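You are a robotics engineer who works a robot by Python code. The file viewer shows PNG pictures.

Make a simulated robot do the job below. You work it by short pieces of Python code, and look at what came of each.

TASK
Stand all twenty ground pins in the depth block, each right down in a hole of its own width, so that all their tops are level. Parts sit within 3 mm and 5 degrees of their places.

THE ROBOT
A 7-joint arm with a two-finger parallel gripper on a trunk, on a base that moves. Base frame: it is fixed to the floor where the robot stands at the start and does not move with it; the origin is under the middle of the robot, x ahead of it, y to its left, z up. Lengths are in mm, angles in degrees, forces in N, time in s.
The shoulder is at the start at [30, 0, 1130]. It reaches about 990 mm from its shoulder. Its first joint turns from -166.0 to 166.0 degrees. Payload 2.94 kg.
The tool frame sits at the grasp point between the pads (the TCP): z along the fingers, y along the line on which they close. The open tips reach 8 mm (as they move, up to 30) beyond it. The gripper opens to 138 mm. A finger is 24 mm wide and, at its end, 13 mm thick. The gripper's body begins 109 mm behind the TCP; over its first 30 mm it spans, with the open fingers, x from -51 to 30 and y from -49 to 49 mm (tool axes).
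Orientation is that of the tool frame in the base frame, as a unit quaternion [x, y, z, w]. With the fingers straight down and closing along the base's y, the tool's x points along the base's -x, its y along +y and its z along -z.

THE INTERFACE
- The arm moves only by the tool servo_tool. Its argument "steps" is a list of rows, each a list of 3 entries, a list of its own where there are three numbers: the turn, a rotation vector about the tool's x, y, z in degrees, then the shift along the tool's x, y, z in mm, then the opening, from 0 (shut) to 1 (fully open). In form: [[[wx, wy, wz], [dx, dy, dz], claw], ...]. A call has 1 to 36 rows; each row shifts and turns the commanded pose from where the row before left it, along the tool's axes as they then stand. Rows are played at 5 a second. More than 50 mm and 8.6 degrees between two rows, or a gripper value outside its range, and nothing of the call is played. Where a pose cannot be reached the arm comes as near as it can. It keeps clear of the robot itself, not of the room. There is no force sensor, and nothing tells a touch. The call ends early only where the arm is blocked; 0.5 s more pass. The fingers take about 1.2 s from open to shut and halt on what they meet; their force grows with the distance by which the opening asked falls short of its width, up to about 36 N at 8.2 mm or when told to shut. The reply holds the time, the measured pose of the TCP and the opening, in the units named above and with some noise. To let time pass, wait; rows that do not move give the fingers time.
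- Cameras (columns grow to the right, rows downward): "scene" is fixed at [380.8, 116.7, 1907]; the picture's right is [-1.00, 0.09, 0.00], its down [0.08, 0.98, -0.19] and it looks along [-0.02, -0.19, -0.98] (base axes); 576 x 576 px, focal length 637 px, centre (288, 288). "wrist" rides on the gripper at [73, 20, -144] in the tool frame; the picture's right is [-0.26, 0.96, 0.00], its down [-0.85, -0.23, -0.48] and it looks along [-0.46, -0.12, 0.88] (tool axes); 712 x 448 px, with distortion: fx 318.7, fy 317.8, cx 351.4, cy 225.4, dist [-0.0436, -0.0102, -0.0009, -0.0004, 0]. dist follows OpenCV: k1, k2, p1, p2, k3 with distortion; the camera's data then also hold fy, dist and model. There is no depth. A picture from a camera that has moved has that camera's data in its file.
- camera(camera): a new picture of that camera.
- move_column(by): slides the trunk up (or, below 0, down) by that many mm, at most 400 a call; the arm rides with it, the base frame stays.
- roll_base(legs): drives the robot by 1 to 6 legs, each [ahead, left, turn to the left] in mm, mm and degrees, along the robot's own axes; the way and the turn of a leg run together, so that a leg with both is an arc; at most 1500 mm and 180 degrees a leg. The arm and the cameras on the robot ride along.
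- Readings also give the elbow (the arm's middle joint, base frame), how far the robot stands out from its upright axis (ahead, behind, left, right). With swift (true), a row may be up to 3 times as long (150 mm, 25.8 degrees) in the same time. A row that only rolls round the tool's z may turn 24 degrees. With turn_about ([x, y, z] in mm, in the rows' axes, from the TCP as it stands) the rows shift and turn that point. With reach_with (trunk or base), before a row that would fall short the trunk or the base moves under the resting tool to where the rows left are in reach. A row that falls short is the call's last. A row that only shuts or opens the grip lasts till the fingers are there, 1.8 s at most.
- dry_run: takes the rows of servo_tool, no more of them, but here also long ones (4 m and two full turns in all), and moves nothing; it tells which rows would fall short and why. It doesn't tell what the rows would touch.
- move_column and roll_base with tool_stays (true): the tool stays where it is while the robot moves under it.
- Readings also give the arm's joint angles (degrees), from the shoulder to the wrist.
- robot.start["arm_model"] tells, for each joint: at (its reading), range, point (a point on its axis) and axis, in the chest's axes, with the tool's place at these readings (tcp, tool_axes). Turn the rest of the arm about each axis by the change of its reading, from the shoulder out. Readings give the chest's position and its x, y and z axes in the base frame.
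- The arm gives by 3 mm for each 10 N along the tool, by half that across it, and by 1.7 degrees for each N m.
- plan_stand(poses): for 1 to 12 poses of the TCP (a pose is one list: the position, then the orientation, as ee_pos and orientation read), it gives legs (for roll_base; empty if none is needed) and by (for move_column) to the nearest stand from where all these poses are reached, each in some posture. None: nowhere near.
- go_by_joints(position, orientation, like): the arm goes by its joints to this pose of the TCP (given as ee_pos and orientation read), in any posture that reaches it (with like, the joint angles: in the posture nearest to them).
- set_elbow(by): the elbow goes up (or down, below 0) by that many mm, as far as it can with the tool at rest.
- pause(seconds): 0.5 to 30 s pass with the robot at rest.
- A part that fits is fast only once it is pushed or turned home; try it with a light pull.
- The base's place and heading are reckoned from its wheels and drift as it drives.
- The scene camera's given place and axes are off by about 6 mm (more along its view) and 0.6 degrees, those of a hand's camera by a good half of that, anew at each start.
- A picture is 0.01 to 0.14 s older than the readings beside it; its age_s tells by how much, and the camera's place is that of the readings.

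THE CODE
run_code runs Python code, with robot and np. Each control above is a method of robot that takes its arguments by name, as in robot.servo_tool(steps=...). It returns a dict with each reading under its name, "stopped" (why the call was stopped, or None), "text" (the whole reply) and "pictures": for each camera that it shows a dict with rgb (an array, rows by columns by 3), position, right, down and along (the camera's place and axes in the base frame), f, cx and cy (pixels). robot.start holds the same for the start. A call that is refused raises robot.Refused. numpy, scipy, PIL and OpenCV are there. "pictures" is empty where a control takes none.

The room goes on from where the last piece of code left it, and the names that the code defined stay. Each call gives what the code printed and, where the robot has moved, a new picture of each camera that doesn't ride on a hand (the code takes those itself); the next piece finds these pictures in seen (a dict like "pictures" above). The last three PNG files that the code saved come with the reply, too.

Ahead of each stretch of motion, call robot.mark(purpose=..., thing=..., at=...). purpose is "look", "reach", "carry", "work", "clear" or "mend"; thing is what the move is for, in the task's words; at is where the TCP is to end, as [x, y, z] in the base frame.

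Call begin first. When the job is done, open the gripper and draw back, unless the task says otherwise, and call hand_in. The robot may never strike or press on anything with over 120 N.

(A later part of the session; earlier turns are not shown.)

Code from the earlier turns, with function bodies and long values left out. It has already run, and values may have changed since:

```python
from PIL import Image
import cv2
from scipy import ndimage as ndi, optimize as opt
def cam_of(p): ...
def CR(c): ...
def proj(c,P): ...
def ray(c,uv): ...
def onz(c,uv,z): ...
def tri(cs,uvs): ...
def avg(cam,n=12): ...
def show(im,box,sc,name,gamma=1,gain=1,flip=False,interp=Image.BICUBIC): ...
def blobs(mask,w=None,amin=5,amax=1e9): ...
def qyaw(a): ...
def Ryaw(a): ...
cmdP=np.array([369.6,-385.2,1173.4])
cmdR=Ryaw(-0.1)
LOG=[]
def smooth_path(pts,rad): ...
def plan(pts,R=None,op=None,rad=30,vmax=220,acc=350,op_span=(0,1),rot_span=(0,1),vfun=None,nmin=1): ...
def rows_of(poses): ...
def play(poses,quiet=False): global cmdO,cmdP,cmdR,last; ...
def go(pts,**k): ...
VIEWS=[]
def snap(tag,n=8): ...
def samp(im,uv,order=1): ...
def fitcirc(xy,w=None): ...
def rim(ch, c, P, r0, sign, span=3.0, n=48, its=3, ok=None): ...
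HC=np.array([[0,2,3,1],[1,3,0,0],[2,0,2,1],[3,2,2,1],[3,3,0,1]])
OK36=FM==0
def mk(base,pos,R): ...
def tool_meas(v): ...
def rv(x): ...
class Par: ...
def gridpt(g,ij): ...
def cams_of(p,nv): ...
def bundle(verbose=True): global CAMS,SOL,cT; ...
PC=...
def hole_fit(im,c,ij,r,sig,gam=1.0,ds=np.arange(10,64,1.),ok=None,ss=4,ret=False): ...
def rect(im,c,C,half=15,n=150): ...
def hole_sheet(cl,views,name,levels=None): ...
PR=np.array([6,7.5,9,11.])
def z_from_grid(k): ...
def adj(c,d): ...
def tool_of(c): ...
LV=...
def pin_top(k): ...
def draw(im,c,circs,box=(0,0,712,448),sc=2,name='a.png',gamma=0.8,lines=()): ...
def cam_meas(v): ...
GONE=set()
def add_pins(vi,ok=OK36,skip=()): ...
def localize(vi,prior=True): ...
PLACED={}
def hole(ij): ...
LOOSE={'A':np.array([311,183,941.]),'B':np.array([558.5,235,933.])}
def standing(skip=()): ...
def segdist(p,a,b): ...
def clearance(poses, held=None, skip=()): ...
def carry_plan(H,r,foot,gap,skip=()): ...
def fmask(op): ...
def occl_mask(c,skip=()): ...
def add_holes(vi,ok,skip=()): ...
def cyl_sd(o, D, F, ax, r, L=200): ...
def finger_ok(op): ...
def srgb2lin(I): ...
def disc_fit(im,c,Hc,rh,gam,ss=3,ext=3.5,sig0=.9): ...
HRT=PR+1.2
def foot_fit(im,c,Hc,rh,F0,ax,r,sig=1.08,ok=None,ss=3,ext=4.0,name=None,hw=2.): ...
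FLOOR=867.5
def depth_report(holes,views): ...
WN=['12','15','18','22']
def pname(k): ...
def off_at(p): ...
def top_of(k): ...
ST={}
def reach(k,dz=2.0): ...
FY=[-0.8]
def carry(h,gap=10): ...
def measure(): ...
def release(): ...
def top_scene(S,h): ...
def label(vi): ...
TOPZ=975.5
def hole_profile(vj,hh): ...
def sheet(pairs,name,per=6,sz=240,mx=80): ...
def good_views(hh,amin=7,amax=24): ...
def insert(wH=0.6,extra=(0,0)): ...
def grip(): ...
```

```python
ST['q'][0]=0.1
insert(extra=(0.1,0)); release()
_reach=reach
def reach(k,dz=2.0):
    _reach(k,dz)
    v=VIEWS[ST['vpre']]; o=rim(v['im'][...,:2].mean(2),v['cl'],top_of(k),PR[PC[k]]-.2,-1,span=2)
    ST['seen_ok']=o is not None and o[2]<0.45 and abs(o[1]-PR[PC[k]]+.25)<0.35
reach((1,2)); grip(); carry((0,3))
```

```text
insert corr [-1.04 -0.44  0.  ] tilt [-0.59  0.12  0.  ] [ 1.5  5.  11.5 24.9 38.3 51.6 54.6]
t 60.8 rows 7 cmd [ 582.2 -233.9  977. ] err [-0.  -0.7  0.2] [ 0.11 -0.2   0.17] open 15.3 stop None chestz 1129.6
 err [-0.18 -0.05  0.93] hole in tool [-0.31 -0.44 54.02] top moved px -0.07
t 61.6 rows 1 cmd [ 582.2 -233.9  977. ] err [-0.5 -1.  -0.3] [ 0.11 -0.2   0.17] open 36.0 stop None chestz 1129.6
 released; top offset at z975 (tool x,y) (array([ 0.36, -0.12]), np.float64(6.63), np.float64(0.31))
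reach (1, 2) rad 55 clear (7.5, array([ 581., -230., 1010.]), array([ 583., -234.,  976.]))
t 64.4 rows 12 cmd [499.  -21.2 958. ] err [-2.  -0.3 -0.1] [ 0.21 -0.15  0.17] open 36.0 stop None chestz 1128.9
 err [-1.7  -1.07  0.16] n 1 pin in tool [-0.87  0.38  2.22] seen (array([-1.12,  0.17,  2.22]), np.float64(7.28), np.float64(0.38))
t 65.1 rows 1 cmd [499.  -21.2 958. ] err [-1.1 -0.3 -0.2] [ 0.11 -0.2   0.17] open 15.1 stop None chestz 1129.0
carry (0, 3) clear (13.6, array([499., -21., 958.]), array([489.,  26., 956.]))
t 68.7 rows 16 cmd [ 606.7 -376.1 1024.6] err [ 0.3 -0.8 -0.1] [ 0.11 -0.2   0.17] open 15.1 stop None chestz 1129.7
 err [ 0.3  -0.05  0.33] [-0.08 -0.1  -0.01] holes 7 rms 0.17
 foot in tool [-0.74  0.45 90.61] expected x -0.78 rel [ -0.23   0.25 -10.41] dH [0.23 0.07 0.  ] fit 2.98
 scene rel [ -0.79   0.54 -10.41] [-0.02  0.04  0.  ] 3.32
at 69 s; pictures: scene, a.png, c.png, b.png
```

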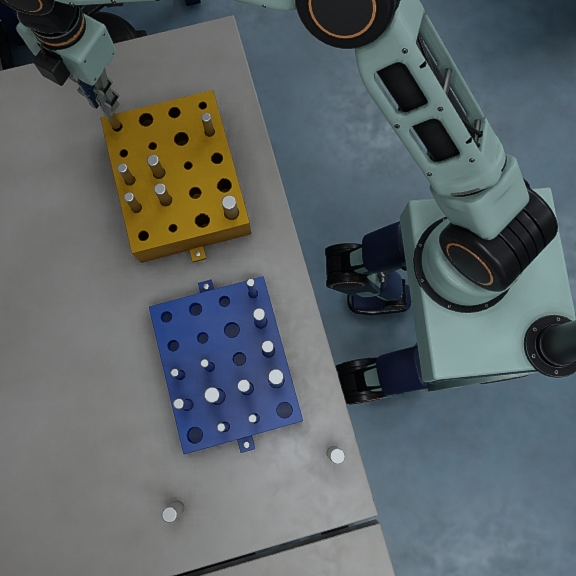

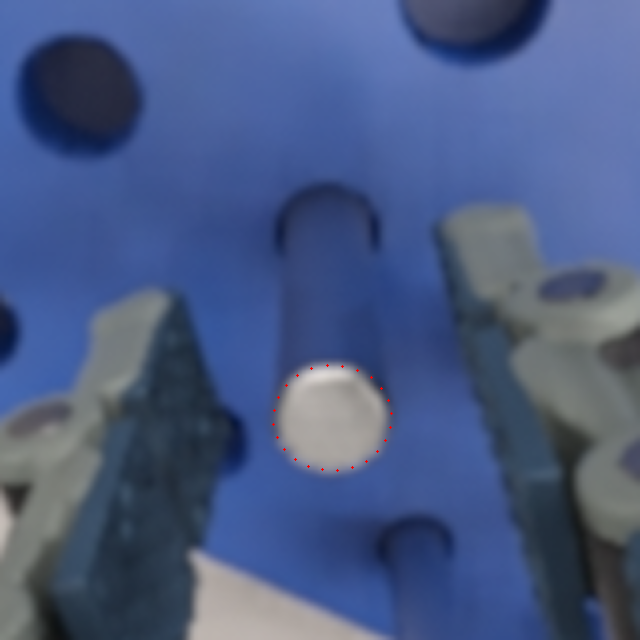

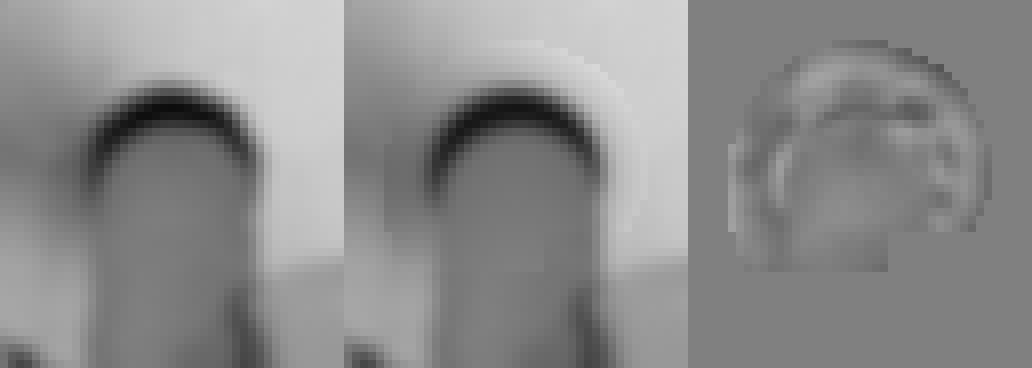

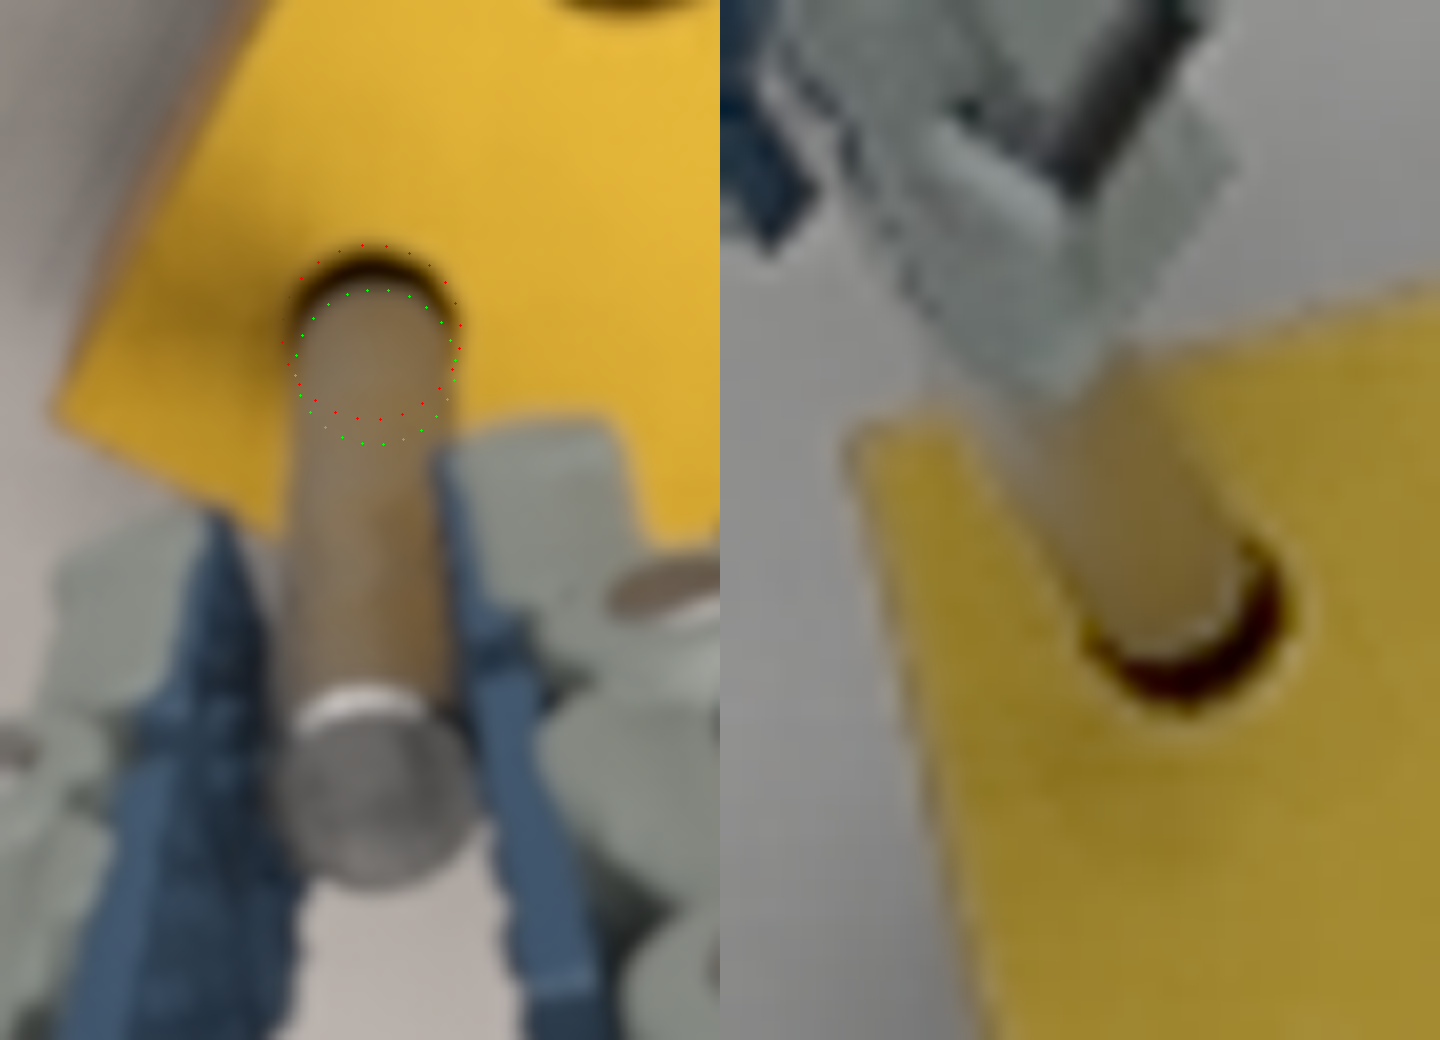

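```python
insert(extra=(0.2,-0.1)); release()
TOPOBS={}
def levels(S=None):
    first={}
    for vj,v in enumerate(VIEWS):
        if v['tag'].startswith('rel'): first[(int(v['tag'][3]),int(v['tag'][4]))]=vj
    out={}
    for h_,v0 in first.items():
        r=PR[HC[h_]]; T=np.r_[hole(h_)[:2],TOPZ]; ob=TOPOBS.setdefault(h_,{})
        for vj in range(v0,len(VIEWS)):
            v=VIEWS[vj]
            if vj in ob or vj not in CAMS: continue
            ob[vj]=None; c=CAMS[vj]; q=CR(c)@(T-c['position'])
            if q[2]<=0 or np.hypot(q[0],q[1])/q[2]>1.3: continue
            ok=None if vj==v0 else (OK36 if v['tag'].startswith('rel') else fmask(15))
            o=rim(v['im'][...,2],c,T,r-.2,-1,span=2.8,ok=ok)
            if o and o[2]<0.4 and o[3]>0.85 and abs(o[1]-r+.3)<0.6: ob[vj]=(c,proj(c,o[0]))
        if S is not None:
            o=rim(S.min(2),CAMS[-1],T,r-.5,-1,span=3)
            if o and o[2]<0.35 and o[3]>0.85 and abs(o[1]-r+.5)<0.6: ob['S']=(CAMS[-1],proj(CAMS[-1],o[0]))
        L=[x for x in ob.values() if x]
        s=opt.least_squares(lambda P:np.r_[np.concatenate([proj(c,P)-uv for c,uv in L]+[np.zeros(0)])/.3,(P-T)/[1,1,30]],T,loss='soft_l1')
        sd=np.sqrt(np.linalg.inv(s.jac.T@s.jac)[2,2]); out[h_]=s.x
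        print('h%d%d'%h_,'w',WN[HC[h_]],'L',LV[PLACED[h_]],'top z %.1f +-%.1f'%(s.x[2],sd),'xy off',(s.x-T)[:2].round(1),'n',len(L))
    return out
_=levels(ST['S1'])
reach((1,0)); grip(); carry((0,1))
```

```text
insert corr [-0.04 -0.59  0.  ] tilt [0.24 0.05 0.  ] [ 1.5  5.  11.4 22.1 32.8 43.5 46.5]
t 70.4 rows 7 cmd [ 606.6 -376.7  978.1] err [-0.2  0.1  1. ] [ 0.11 -0.2   0.17] open 15.1 stop None chestz 1129.7
 err [0.21 0.11 0.77] hole in tool [-0.63  0.45 54.97] top moved px -0.07
t 71.0 rows 1 cmd [ 606.6 -376.7  978.1] err [-1.1  0.8 -0.6] [ 0.11 -0.2   0.17] open 35.8 stop None chestz 1129.7
 released; top offset at z975 (tool x,y) (array([0.25, 0.19]), np.float64(6.75), np.float64(0.35))
h32 w 18 L 2 top z 975.7 +-0.1 xy off [-0.  -0.2] n 14
h10 w 15 L 0 top z 975.6 +-0.2 xy off [0.3 0. ] n 5
h40 w 22 L 2 top z 975.5 +-0.4 xy off [ 0.2 -0. ] n 5
h22 w 18 L 0 top z 975.6 +-0.2 xy off [-0.1 -0.2] n 10
h23 w 15 L 1 top z 975.7 +-0.5 xy off [-0.1 -0.2] n 3
h33 w 15 L 3 top z 975.4 +-2.5 xy off [0.1 0. ] n 1
h03 w 15 L 2 top z 975.5 +-30.0 xy off [0. 0.] n 0
reach (1, 0) rad 55 clear (8.0, array([405., -38., 999.]), array([403., -37., 964.]))
t 74.4 rows 15 cmd [404.5 -37.1 966. ] err [-2.6 -0.2 -0.7] [ 0.05 -0.1   0.17] open 35.8 stop None chestz 1129.5
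 err [-2.5  -0.71 -0.25] n 1 pin in tool [-0.89 -0.7   1.85] seen (array([-0.82, -0.6 ,  1.85]), np.float64(8.63), np.float64(0.28))
t 75.1 rows 1 cmd [404.5 -37.1 966. ] err [-2.6 -0.1 -0.8] [ 0.05 -0.1   0.17] open 18.2 stop None chestz 1129.5
carry (0, 1) clear (10.0, array([404., -37., 966.]), array([395.,  10., 948.]))
t 81.2 rows 16 cmd [ 512.  -392.5 1032.1] err [-1.1 -0.1 -1.3] [ 0.05 -0.1   0.17] open 18.2 stop None chestz 1129.3
 err [-1.23 -0.37 -0.55] [-0.16 -0.18  0.12] holes 2 rms 0.05
 foot in tool [-1.11 -0.8  98.25] expected x -0.87 rel [ 1.05 -0.26 -9.42] dH [0.28 0.28 0.  ] fit 3.21
 scene rel [ 1.36 -0.45 -9.42] [0.07 0.07 0.  ] 3.51
at 81 s; pictures: scene, a.png, c.png, b.png
```

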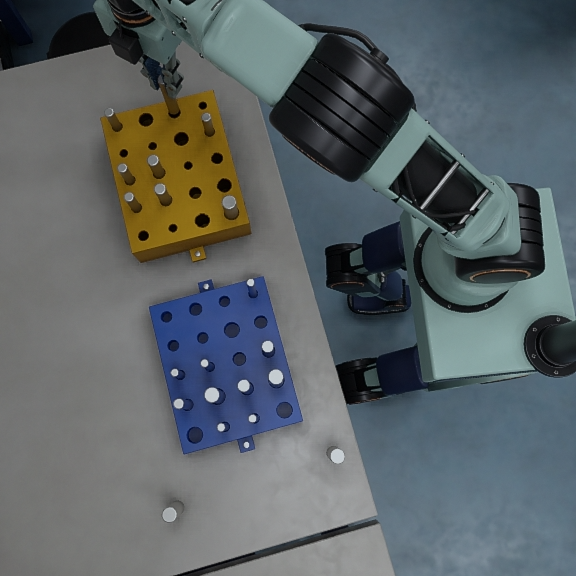

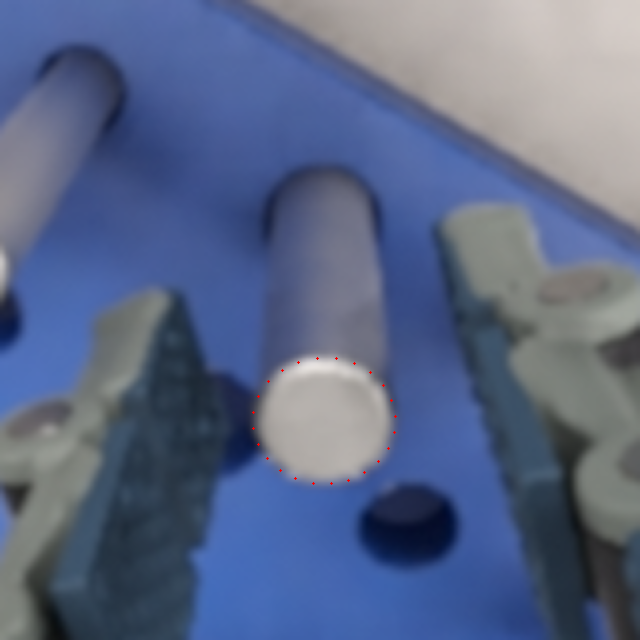

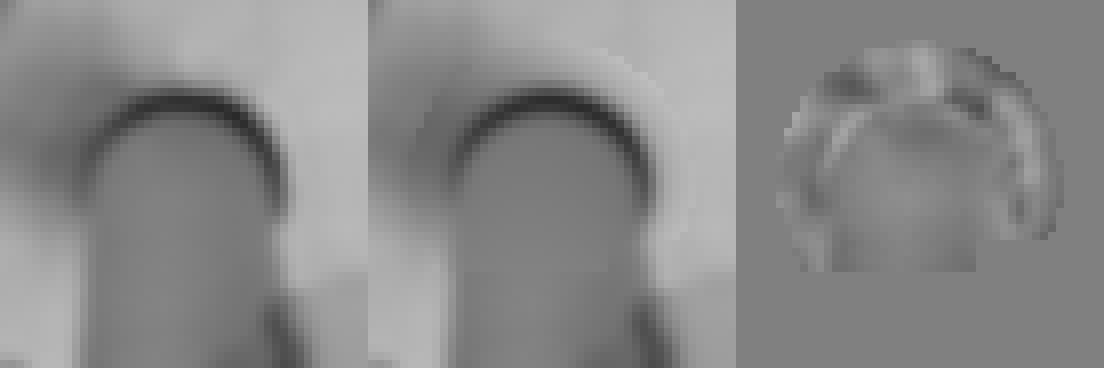

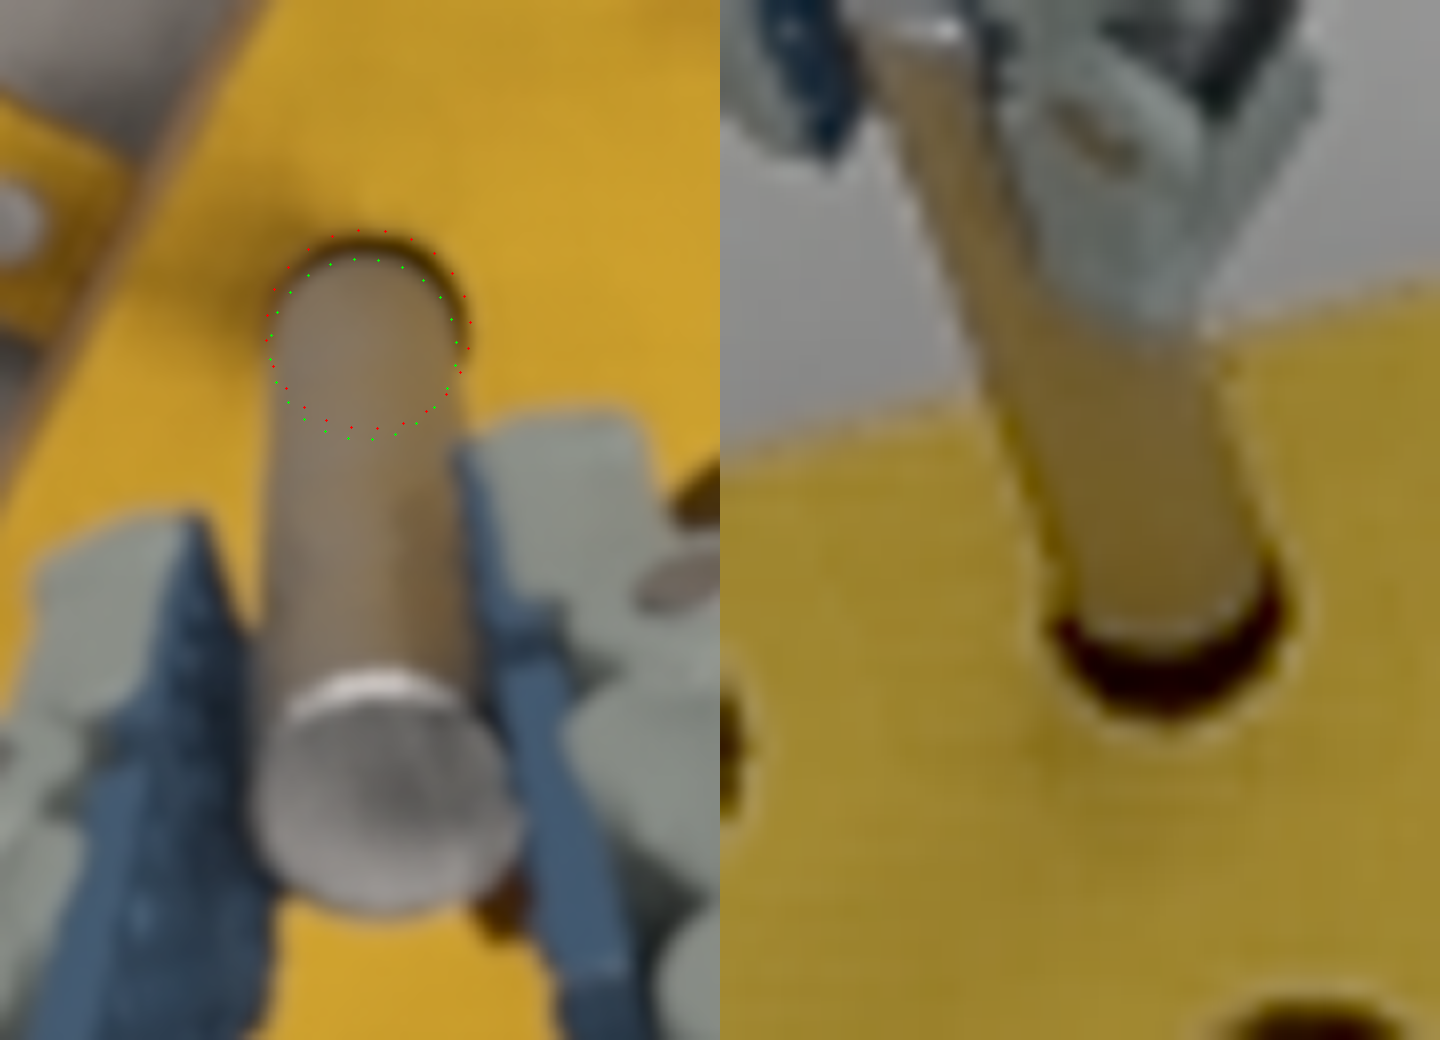

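```python
for l in LOG[-4:]: print(l['r']['joint angles'],l['r']['elbow'])
print(last['text'])
insert(0.7,extra=(-0.1,0.05)); release()
reach((2,0)); grip(); carry((3,1))
print(last['joint angles'],last['elbow'])
```

```text
[50.2, 45.8, 33.9, 75.3, -25.9, 66.4, -68.7] [289.9, -280.8, 1360.7]
[45.8, 8.0, 56.2, 136.0, -10.5, 40.0, -36.4] [162.5, -108.6, 1484.4]
[45.8, 8.0, 56.2, 136.1, -10.5, 40.0, -36.4] [162.9, -109.8, 1481.7]
[5.7, 33.8, -44.7, 90.4, 25.2, 66.2, -110.4] [311.1, -123.0, 1415.7]
time: 81.2
ee_pos: [510.9, -392.6, 1030.8]
orientation: [-0.46, 0.888, 0.0, 0.001]
opening: 18.2
joint angles: [5.7, 33.8, -44.7, 90.4, 25.2, 66.2, -110.4]
elbow: [311.1, -123.0, 1415.7]
joints allow a turn about the tool's z of: [310.0, -70.0]
trunk travel left (down, up): [-350.0, 104.0]
robot x, y, heading: [65.8, -83.3, -0.1]
stands out: [502.0, 283.0, 283.0, 382.0]
chest position: [63.4, -80.4, 1129.3]
chest axes: [[1.0, 0.0016, -0.0001], [-0.0016, 1.0, 0.0001], [0.0001, -0.0001, 1.0]]
insert corr [0.35 1.01 0.  ] tilt [-0.66  0.31  0.  ] [ 1.5  4.9 10.4 23.8 37.1 50.5 53.5]
t 83.0 rows 7 cmd [ 512.6 -391.7  978.6] err [-1.  -1.4  0.5] [ 0.05 -0.1   0.17] open 18.2 stop None chestz 1129.1
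 err [-0.56 -0.75  1.12] hole in tool [-0.51 -0.1  55.83] top moved px 0.05
t 83.8 rows 1 cmd [ 512.6 -391.7  978.6] err [-0.8 -1.4  0.6] [ 0.05 -0.1   0.17] open 36.1 stop None chestz 1129.1
 released; top offset at z975 (tool x,y) (array([-0.33, -0.46]), np.float64(8.7), np.float64(0.33))
reach (2, 0) rad 55 clear (7.4, array([397.,  10., 950.]), array([387.,  57., 972.]))
t 87.4 rows 16 cmd [396.7  10.3 950.1] err [-1.3 -1.  -0.9] [-0.11  0.2   0.17] open 36.1 stop None chestz 1129.5
 err [-1.18 -1.05 -0.08] n 0 pin in tool [-0.12  0.7   2.08] seen (array([-0.84,  0.77,  2.08]), np.float64(8.63), np.float64(0.33))
t 88.6 rows 2 cmd [396.1  10.7 950.1] err [-2.3 -1.2 -1. ] [-0.05  0.1   0.17] open 17.7 stop None chestz 1129.5
carry (3, 1) clear (7.6, array([396.,  11., 950.]), array([387.,  57., 972.]))
t 91.9 rows 14 cmd [ 487.9 -250.3 1016.3] err [-1.1 -0.8 -1. ] [-0.05  0.1   0.17] open 17.7 stop None chestz 1129.0
 err [-0.25 -0.84 -0.33] [-0.    0.11  0.05] holes 6 rms 0.11
 foot in tool [-1.33 -0.26 82.48] expected x -0.67 rel [ 0.15 -0.   -9.62] dH [0.36 0.12 0.  ] fit 2.84
 scene rel [ 0.   -0.48 -9.62] [-0.04  0.17  0.  ] 4.34
[-19.2, 22.1, -51.4, 111.3, 20.5, 56.3, -96.4] [250.0, -52.0, 1454.2]
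at 92 s; pictures: scene, a.png, c.png, b.png
```

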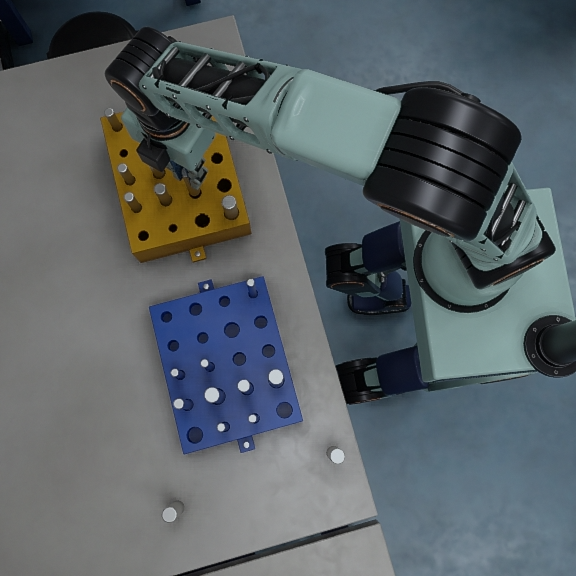

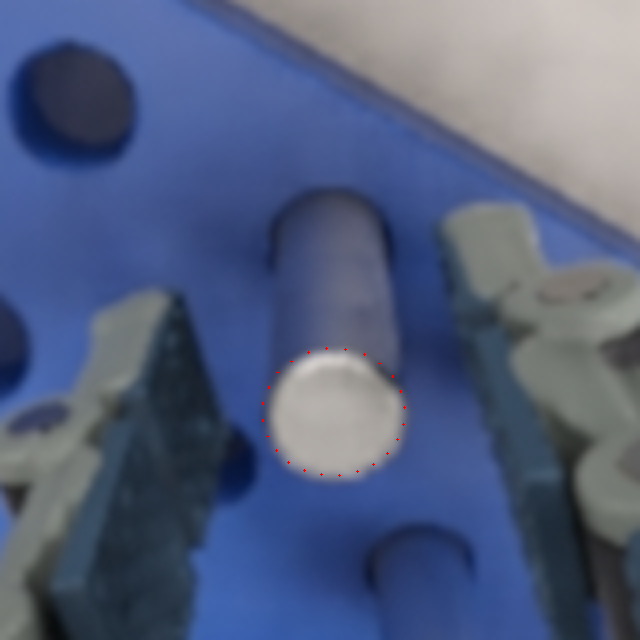

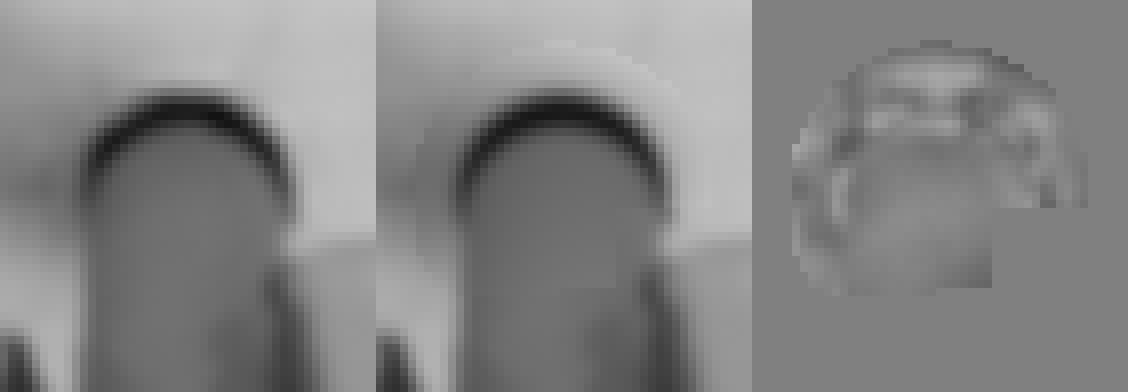

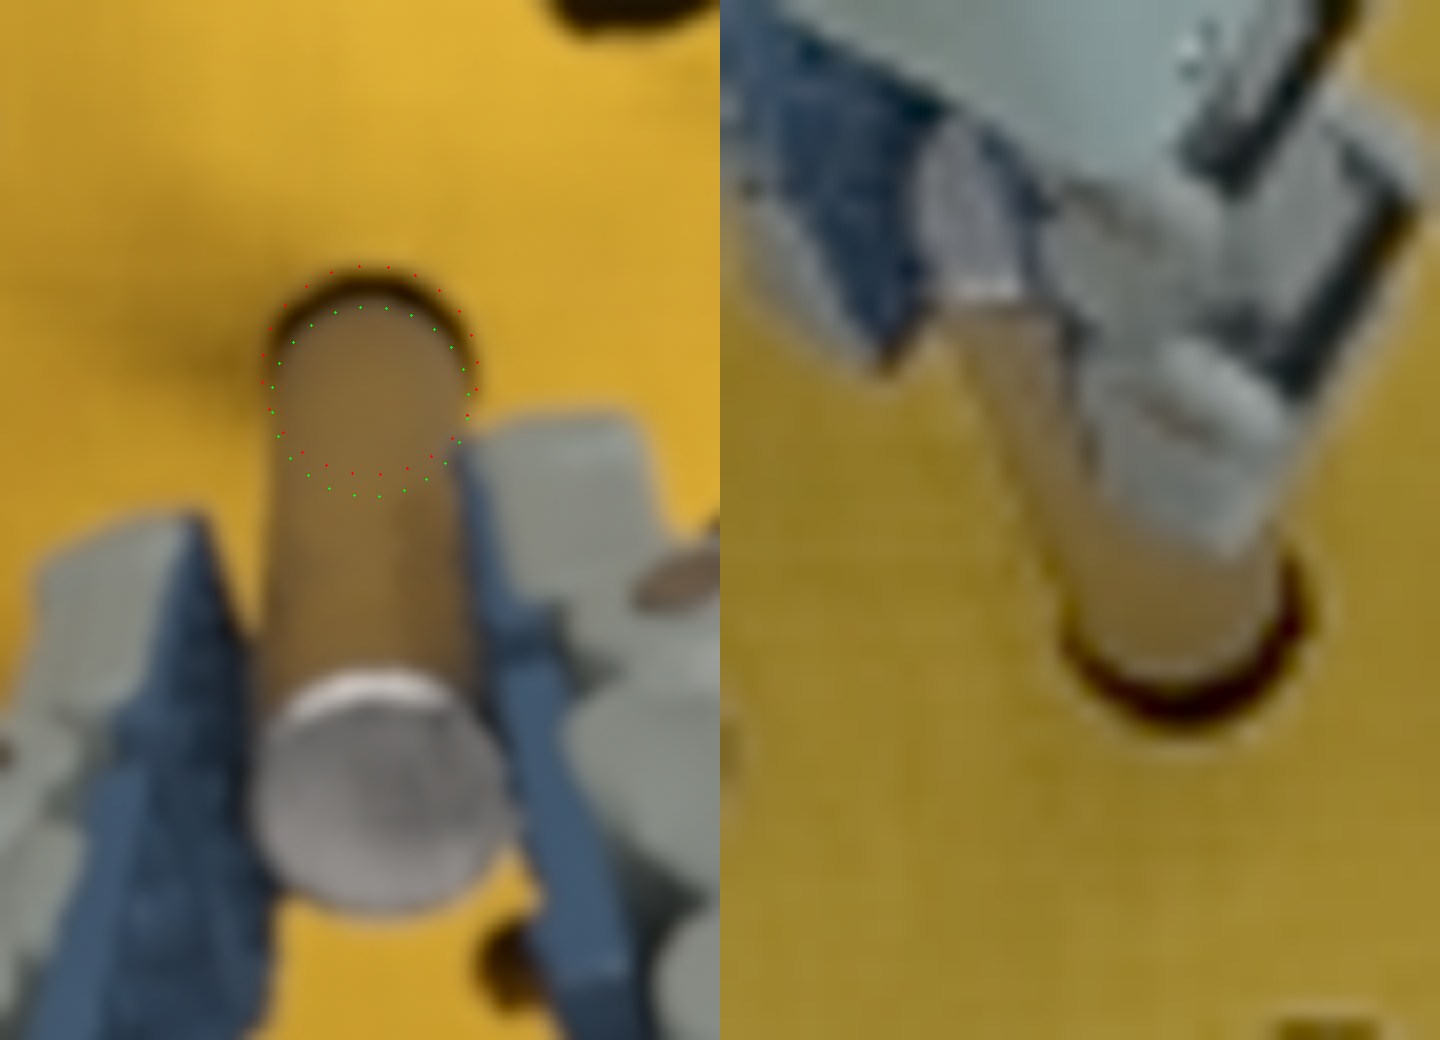

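```python
insert(0.7,extra=(0,0.1)); release()
reach((3,3)); grip(); carry((4,3))
print(last['joint angles'],last['elbow'])
```

```text
insert corr [-0.12  0.14  0.  ] tilt [-0.39 -0.38  0.  ] [ 1.5  5.  10.6 22.7 34.7 37.7]
t 93.3 rows 6 cmd [ 487.9 -250.   978.6] err [-1.3 -0.4 -0.8] [-0.05  0.1   0.17] open 17.7 stop None chestz 1129.0
 err [-0.21 -1.09 -0.04] hole in tool [-1.200e+00  5.000e-02  5.469e+01] top moved px -0.0
t 93.9 rows 1 cmd [ 487.9 -250.   978.6] err [-1.3 -0.4 -0.7] [-0.05  0.1   0.17] open 36.1 stop None chestz 1129.1
 released; top offset at z975 (tool x,y) (array([0.04, 0.11]), np.float64(8.63), np.float64(0.33))
reach (3, 3) rad 55 clear (8.0, array([ 488., -248., 1009.]), array([ 488., -250.,  976.]))
t 97.2 rows 14 cmd [530.   81.5 974. ] err [-2.   1.5 -0.7] [-0.11  0.2   0.17] open 36.1 stop None chestz 1129.5
 err [-2.71 -1.18  0.28] n 5 pin in tool [-1.41 -0.59  2.33] seen (array([-1.04, -0.67,  2.33]), np.float64(6.48), np.float64(0.24))
t 97.9 rows 1 cmd [530.   81.5 974. ] err [-2.1 -1.2 -1.2] [0.   0.   0.17] open 14.9 stop None chestz 1129.5
carry (4, 3) clear (10.7, array([530.,  81., 994.]), array([481.,  73., 964.]))
t 100.9 rows 12 cmd [ 573.9 -187.6 1040.5] err [-1.9  0.6 -0.4] [-0.11  0.2   0.17] open 14.9 stop None chestz 1130.3
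 err [-1.32 -0.75  0.26] [-0.11  0.16  0.01] holes 3 rms 0.08
 foot in tool [ -1.68  -0.3  106.74] expected x -1.63 rel [  1.44   0.7  -10.16] dH [0.27 0.05 0.  ] fit 2.57
 scene rel [  1.7    0.77 -10.16] [0.  0.1 0. ] 3.14
[-22.1, 29.0, -46.7, 96.5, 22.8, 64.6, -85.6] [285.4, -28.8, 1433.7]
at 101 s; pictures: scene, a.png, c.png, b.png
```

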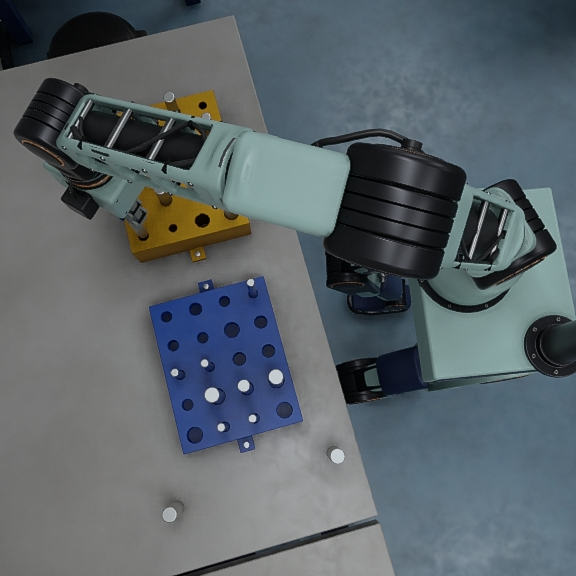

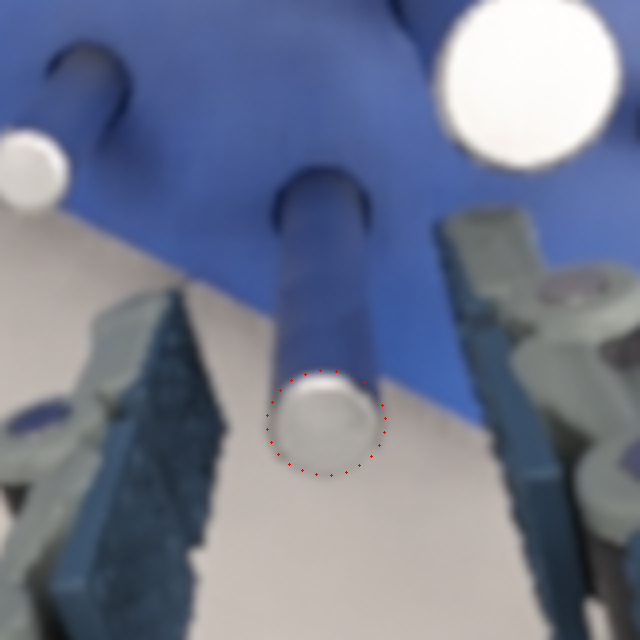

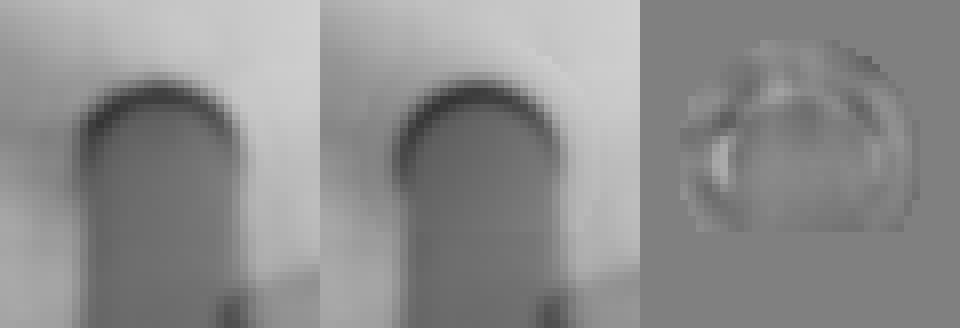

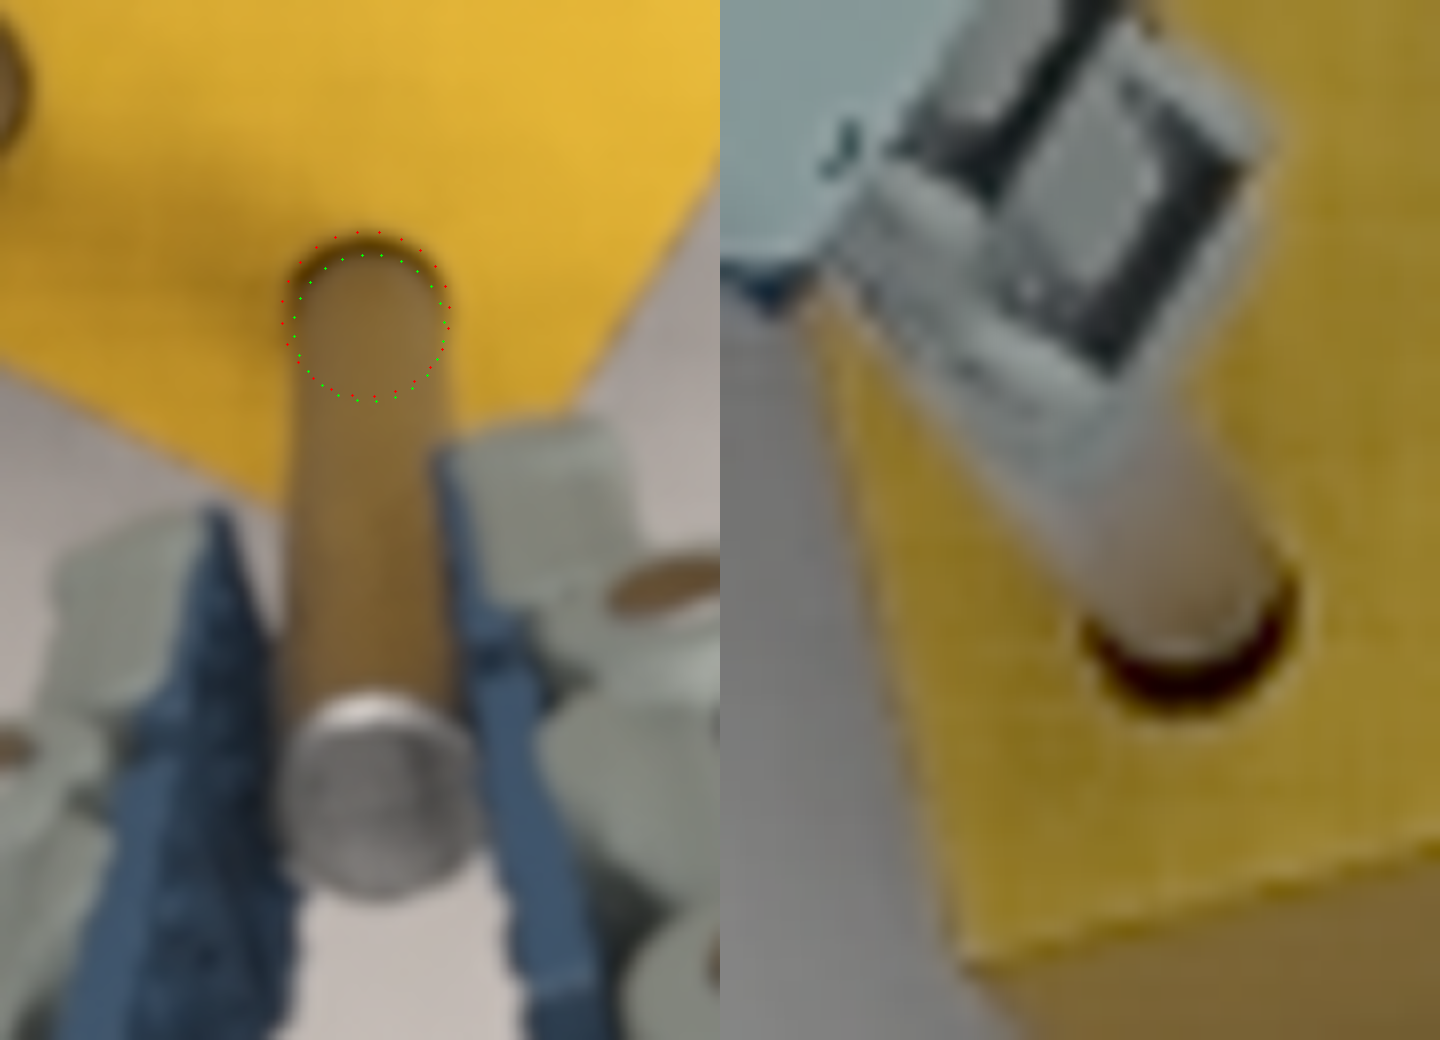

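```python
insert(0.7,extra=(-0.1,0)); release()
for hh,nm in zip([[(0,0),(4,2)],[(1,3)],[(2,1)]],'abc'):
    sheet(sum([good_views(x,5,20) for x in hh],[]),nm+'.png')
```

```text
insert corr [1.35 0.81 0.  ] tilt [-0.07  0.08  0.  ] [ 1.5  5.  11.2 23.2 35.2 47.2 59.3 62.3]
t 102.7 rows 8 cmd [ 575.3 -186.8  978.3] err [-1.  0. -1.] [-0.11  0.2   0.17] open 14.9 stop None chestz 1129.9
 err [-1.26 -0.43 -0.22] hole in tool [-1.01 -0.15 54.16] top moved px 0.02
t 103.4 rows 1 cmd [ 575.3 -186.8  978.3] err [-0.9 -0.5  0.4] [-0.11  0.2   0.17] open 35.8 stop None chestz 1129.9
 released; top offset at z975 (tool x,y) (array([0.53, 0.34]), np.float64(6.66), np.float64(0.21))
at 103 s; pictures: scene, a.png, b.png, c.png
```

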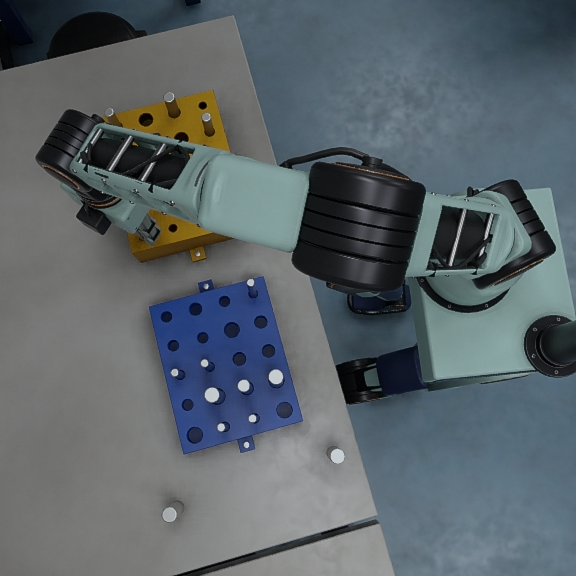

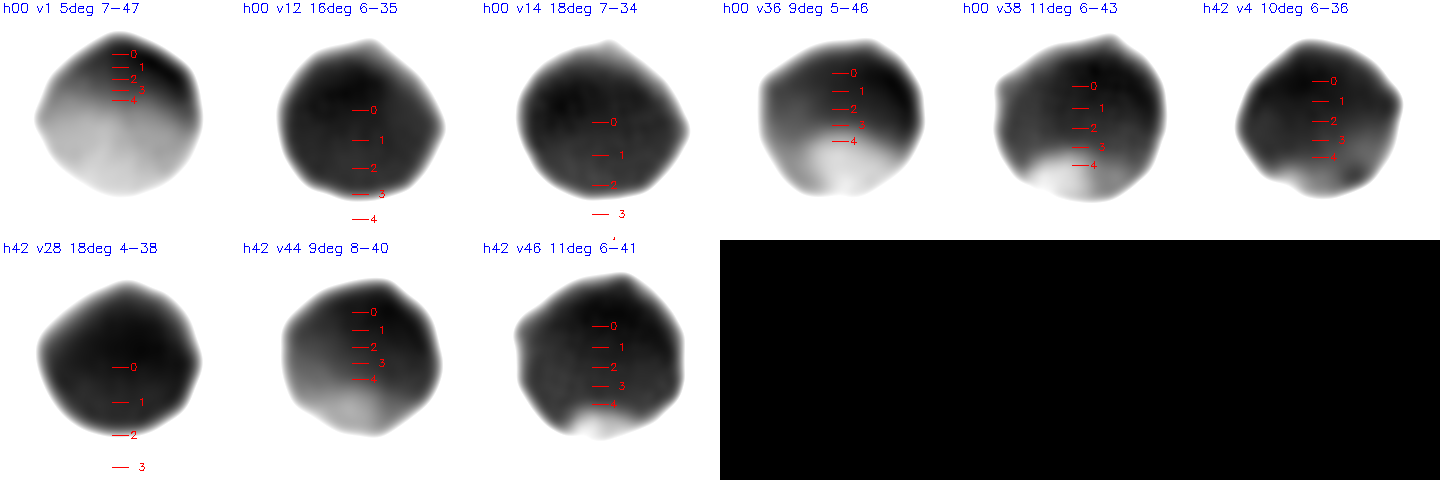

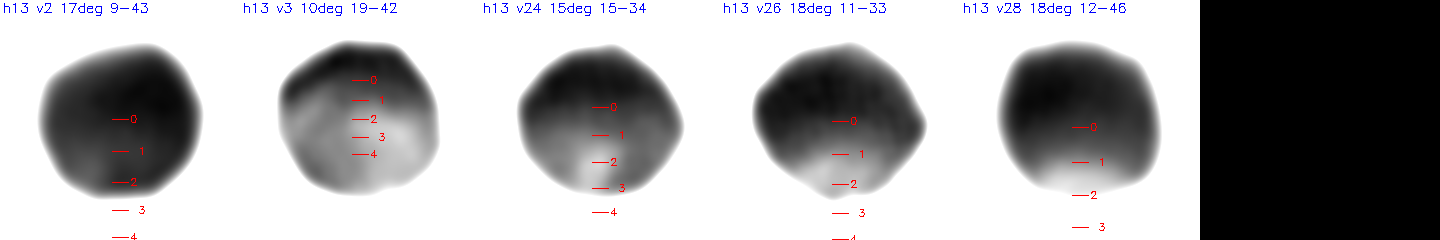

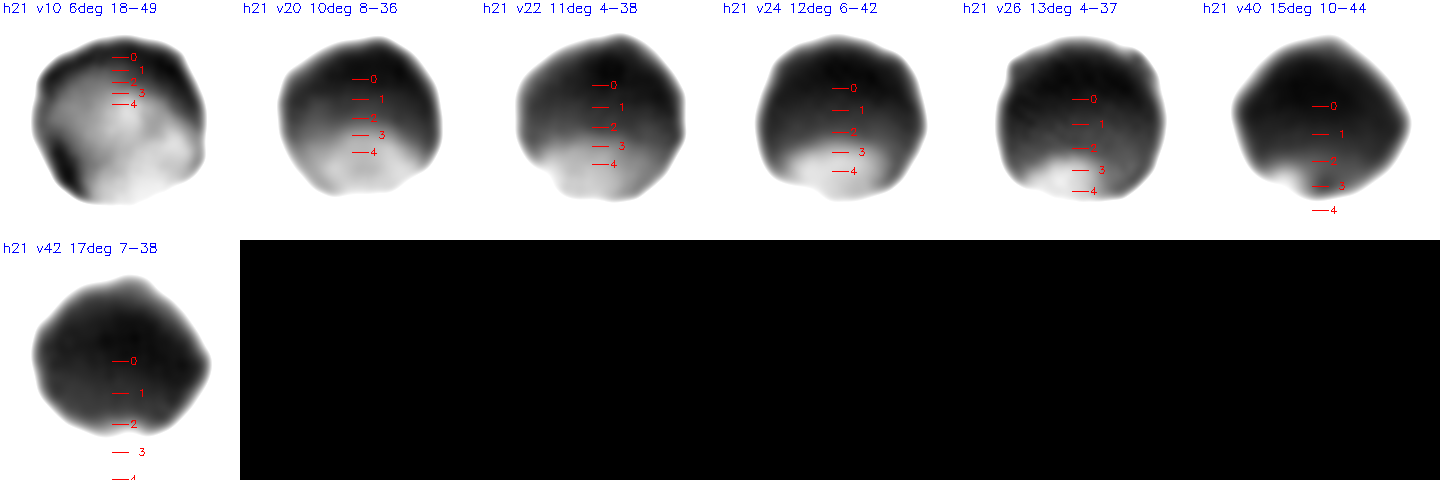

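```python
reach((3,1)); grip(); carry((2,0))
print(last['joint angles'],last['elbow'])
```

```text
reach (3, 1) rad 55 clear (7.2, array([ 436.,   65., 1005.]), array([434.,  65., 972.]))
t 106.4 rows 13 cmd [435.7  65.7 974. ] err [-2.3 -0.7  0.1] [0.   0.   0.17] open 35.8 stop None chestz 1129.6
 err [-2.18 -1.3   0.5 ] n 1 pin in tool [-0.85 -0.14  2.59] seen (array([-0.99, -0.14,  2.59]), np.float64(8.75), np.float64(0.29))
t 107.1 rows 1 cmd [435.7  65.7 974. ] err [-2.4 -0.7  0. ] [0.   0.   0.17] open 17.9 stop None chestz 1129.6
carry (2, 0) clear (7.5, array([436.,  66., 974.]), array([481.,  73., 964.]))
t 110.7 rows 16 cmd [ 448.7 -305.8 1040.9] err [-1.2 -0.7 -0.7] [0.   0.   0.17] open 17.9 stop None chestz 1129.5
 err [-1.03 -1.04 -0.07] [-0.08  0.06  0.13] holes 3 rms 0.06
 foot in tool [ -1.16  -0.43 106.99] expected x -0.94 rel [ 1.22  0.14 -9.99] dH [0.29 0.13 0.  ] fit 2.89
 scene rel [ 0.97  0.27 -9.99] [ 0.06 -0.05  0.  ] 3.48
[-20.7, 22.8, -64.6, 111.2, 23.6, 60.7, -108.8] [247.6, -53.7, 1454.3]
at 111 s; pictures: scene, a.png, c.png, b.png
```

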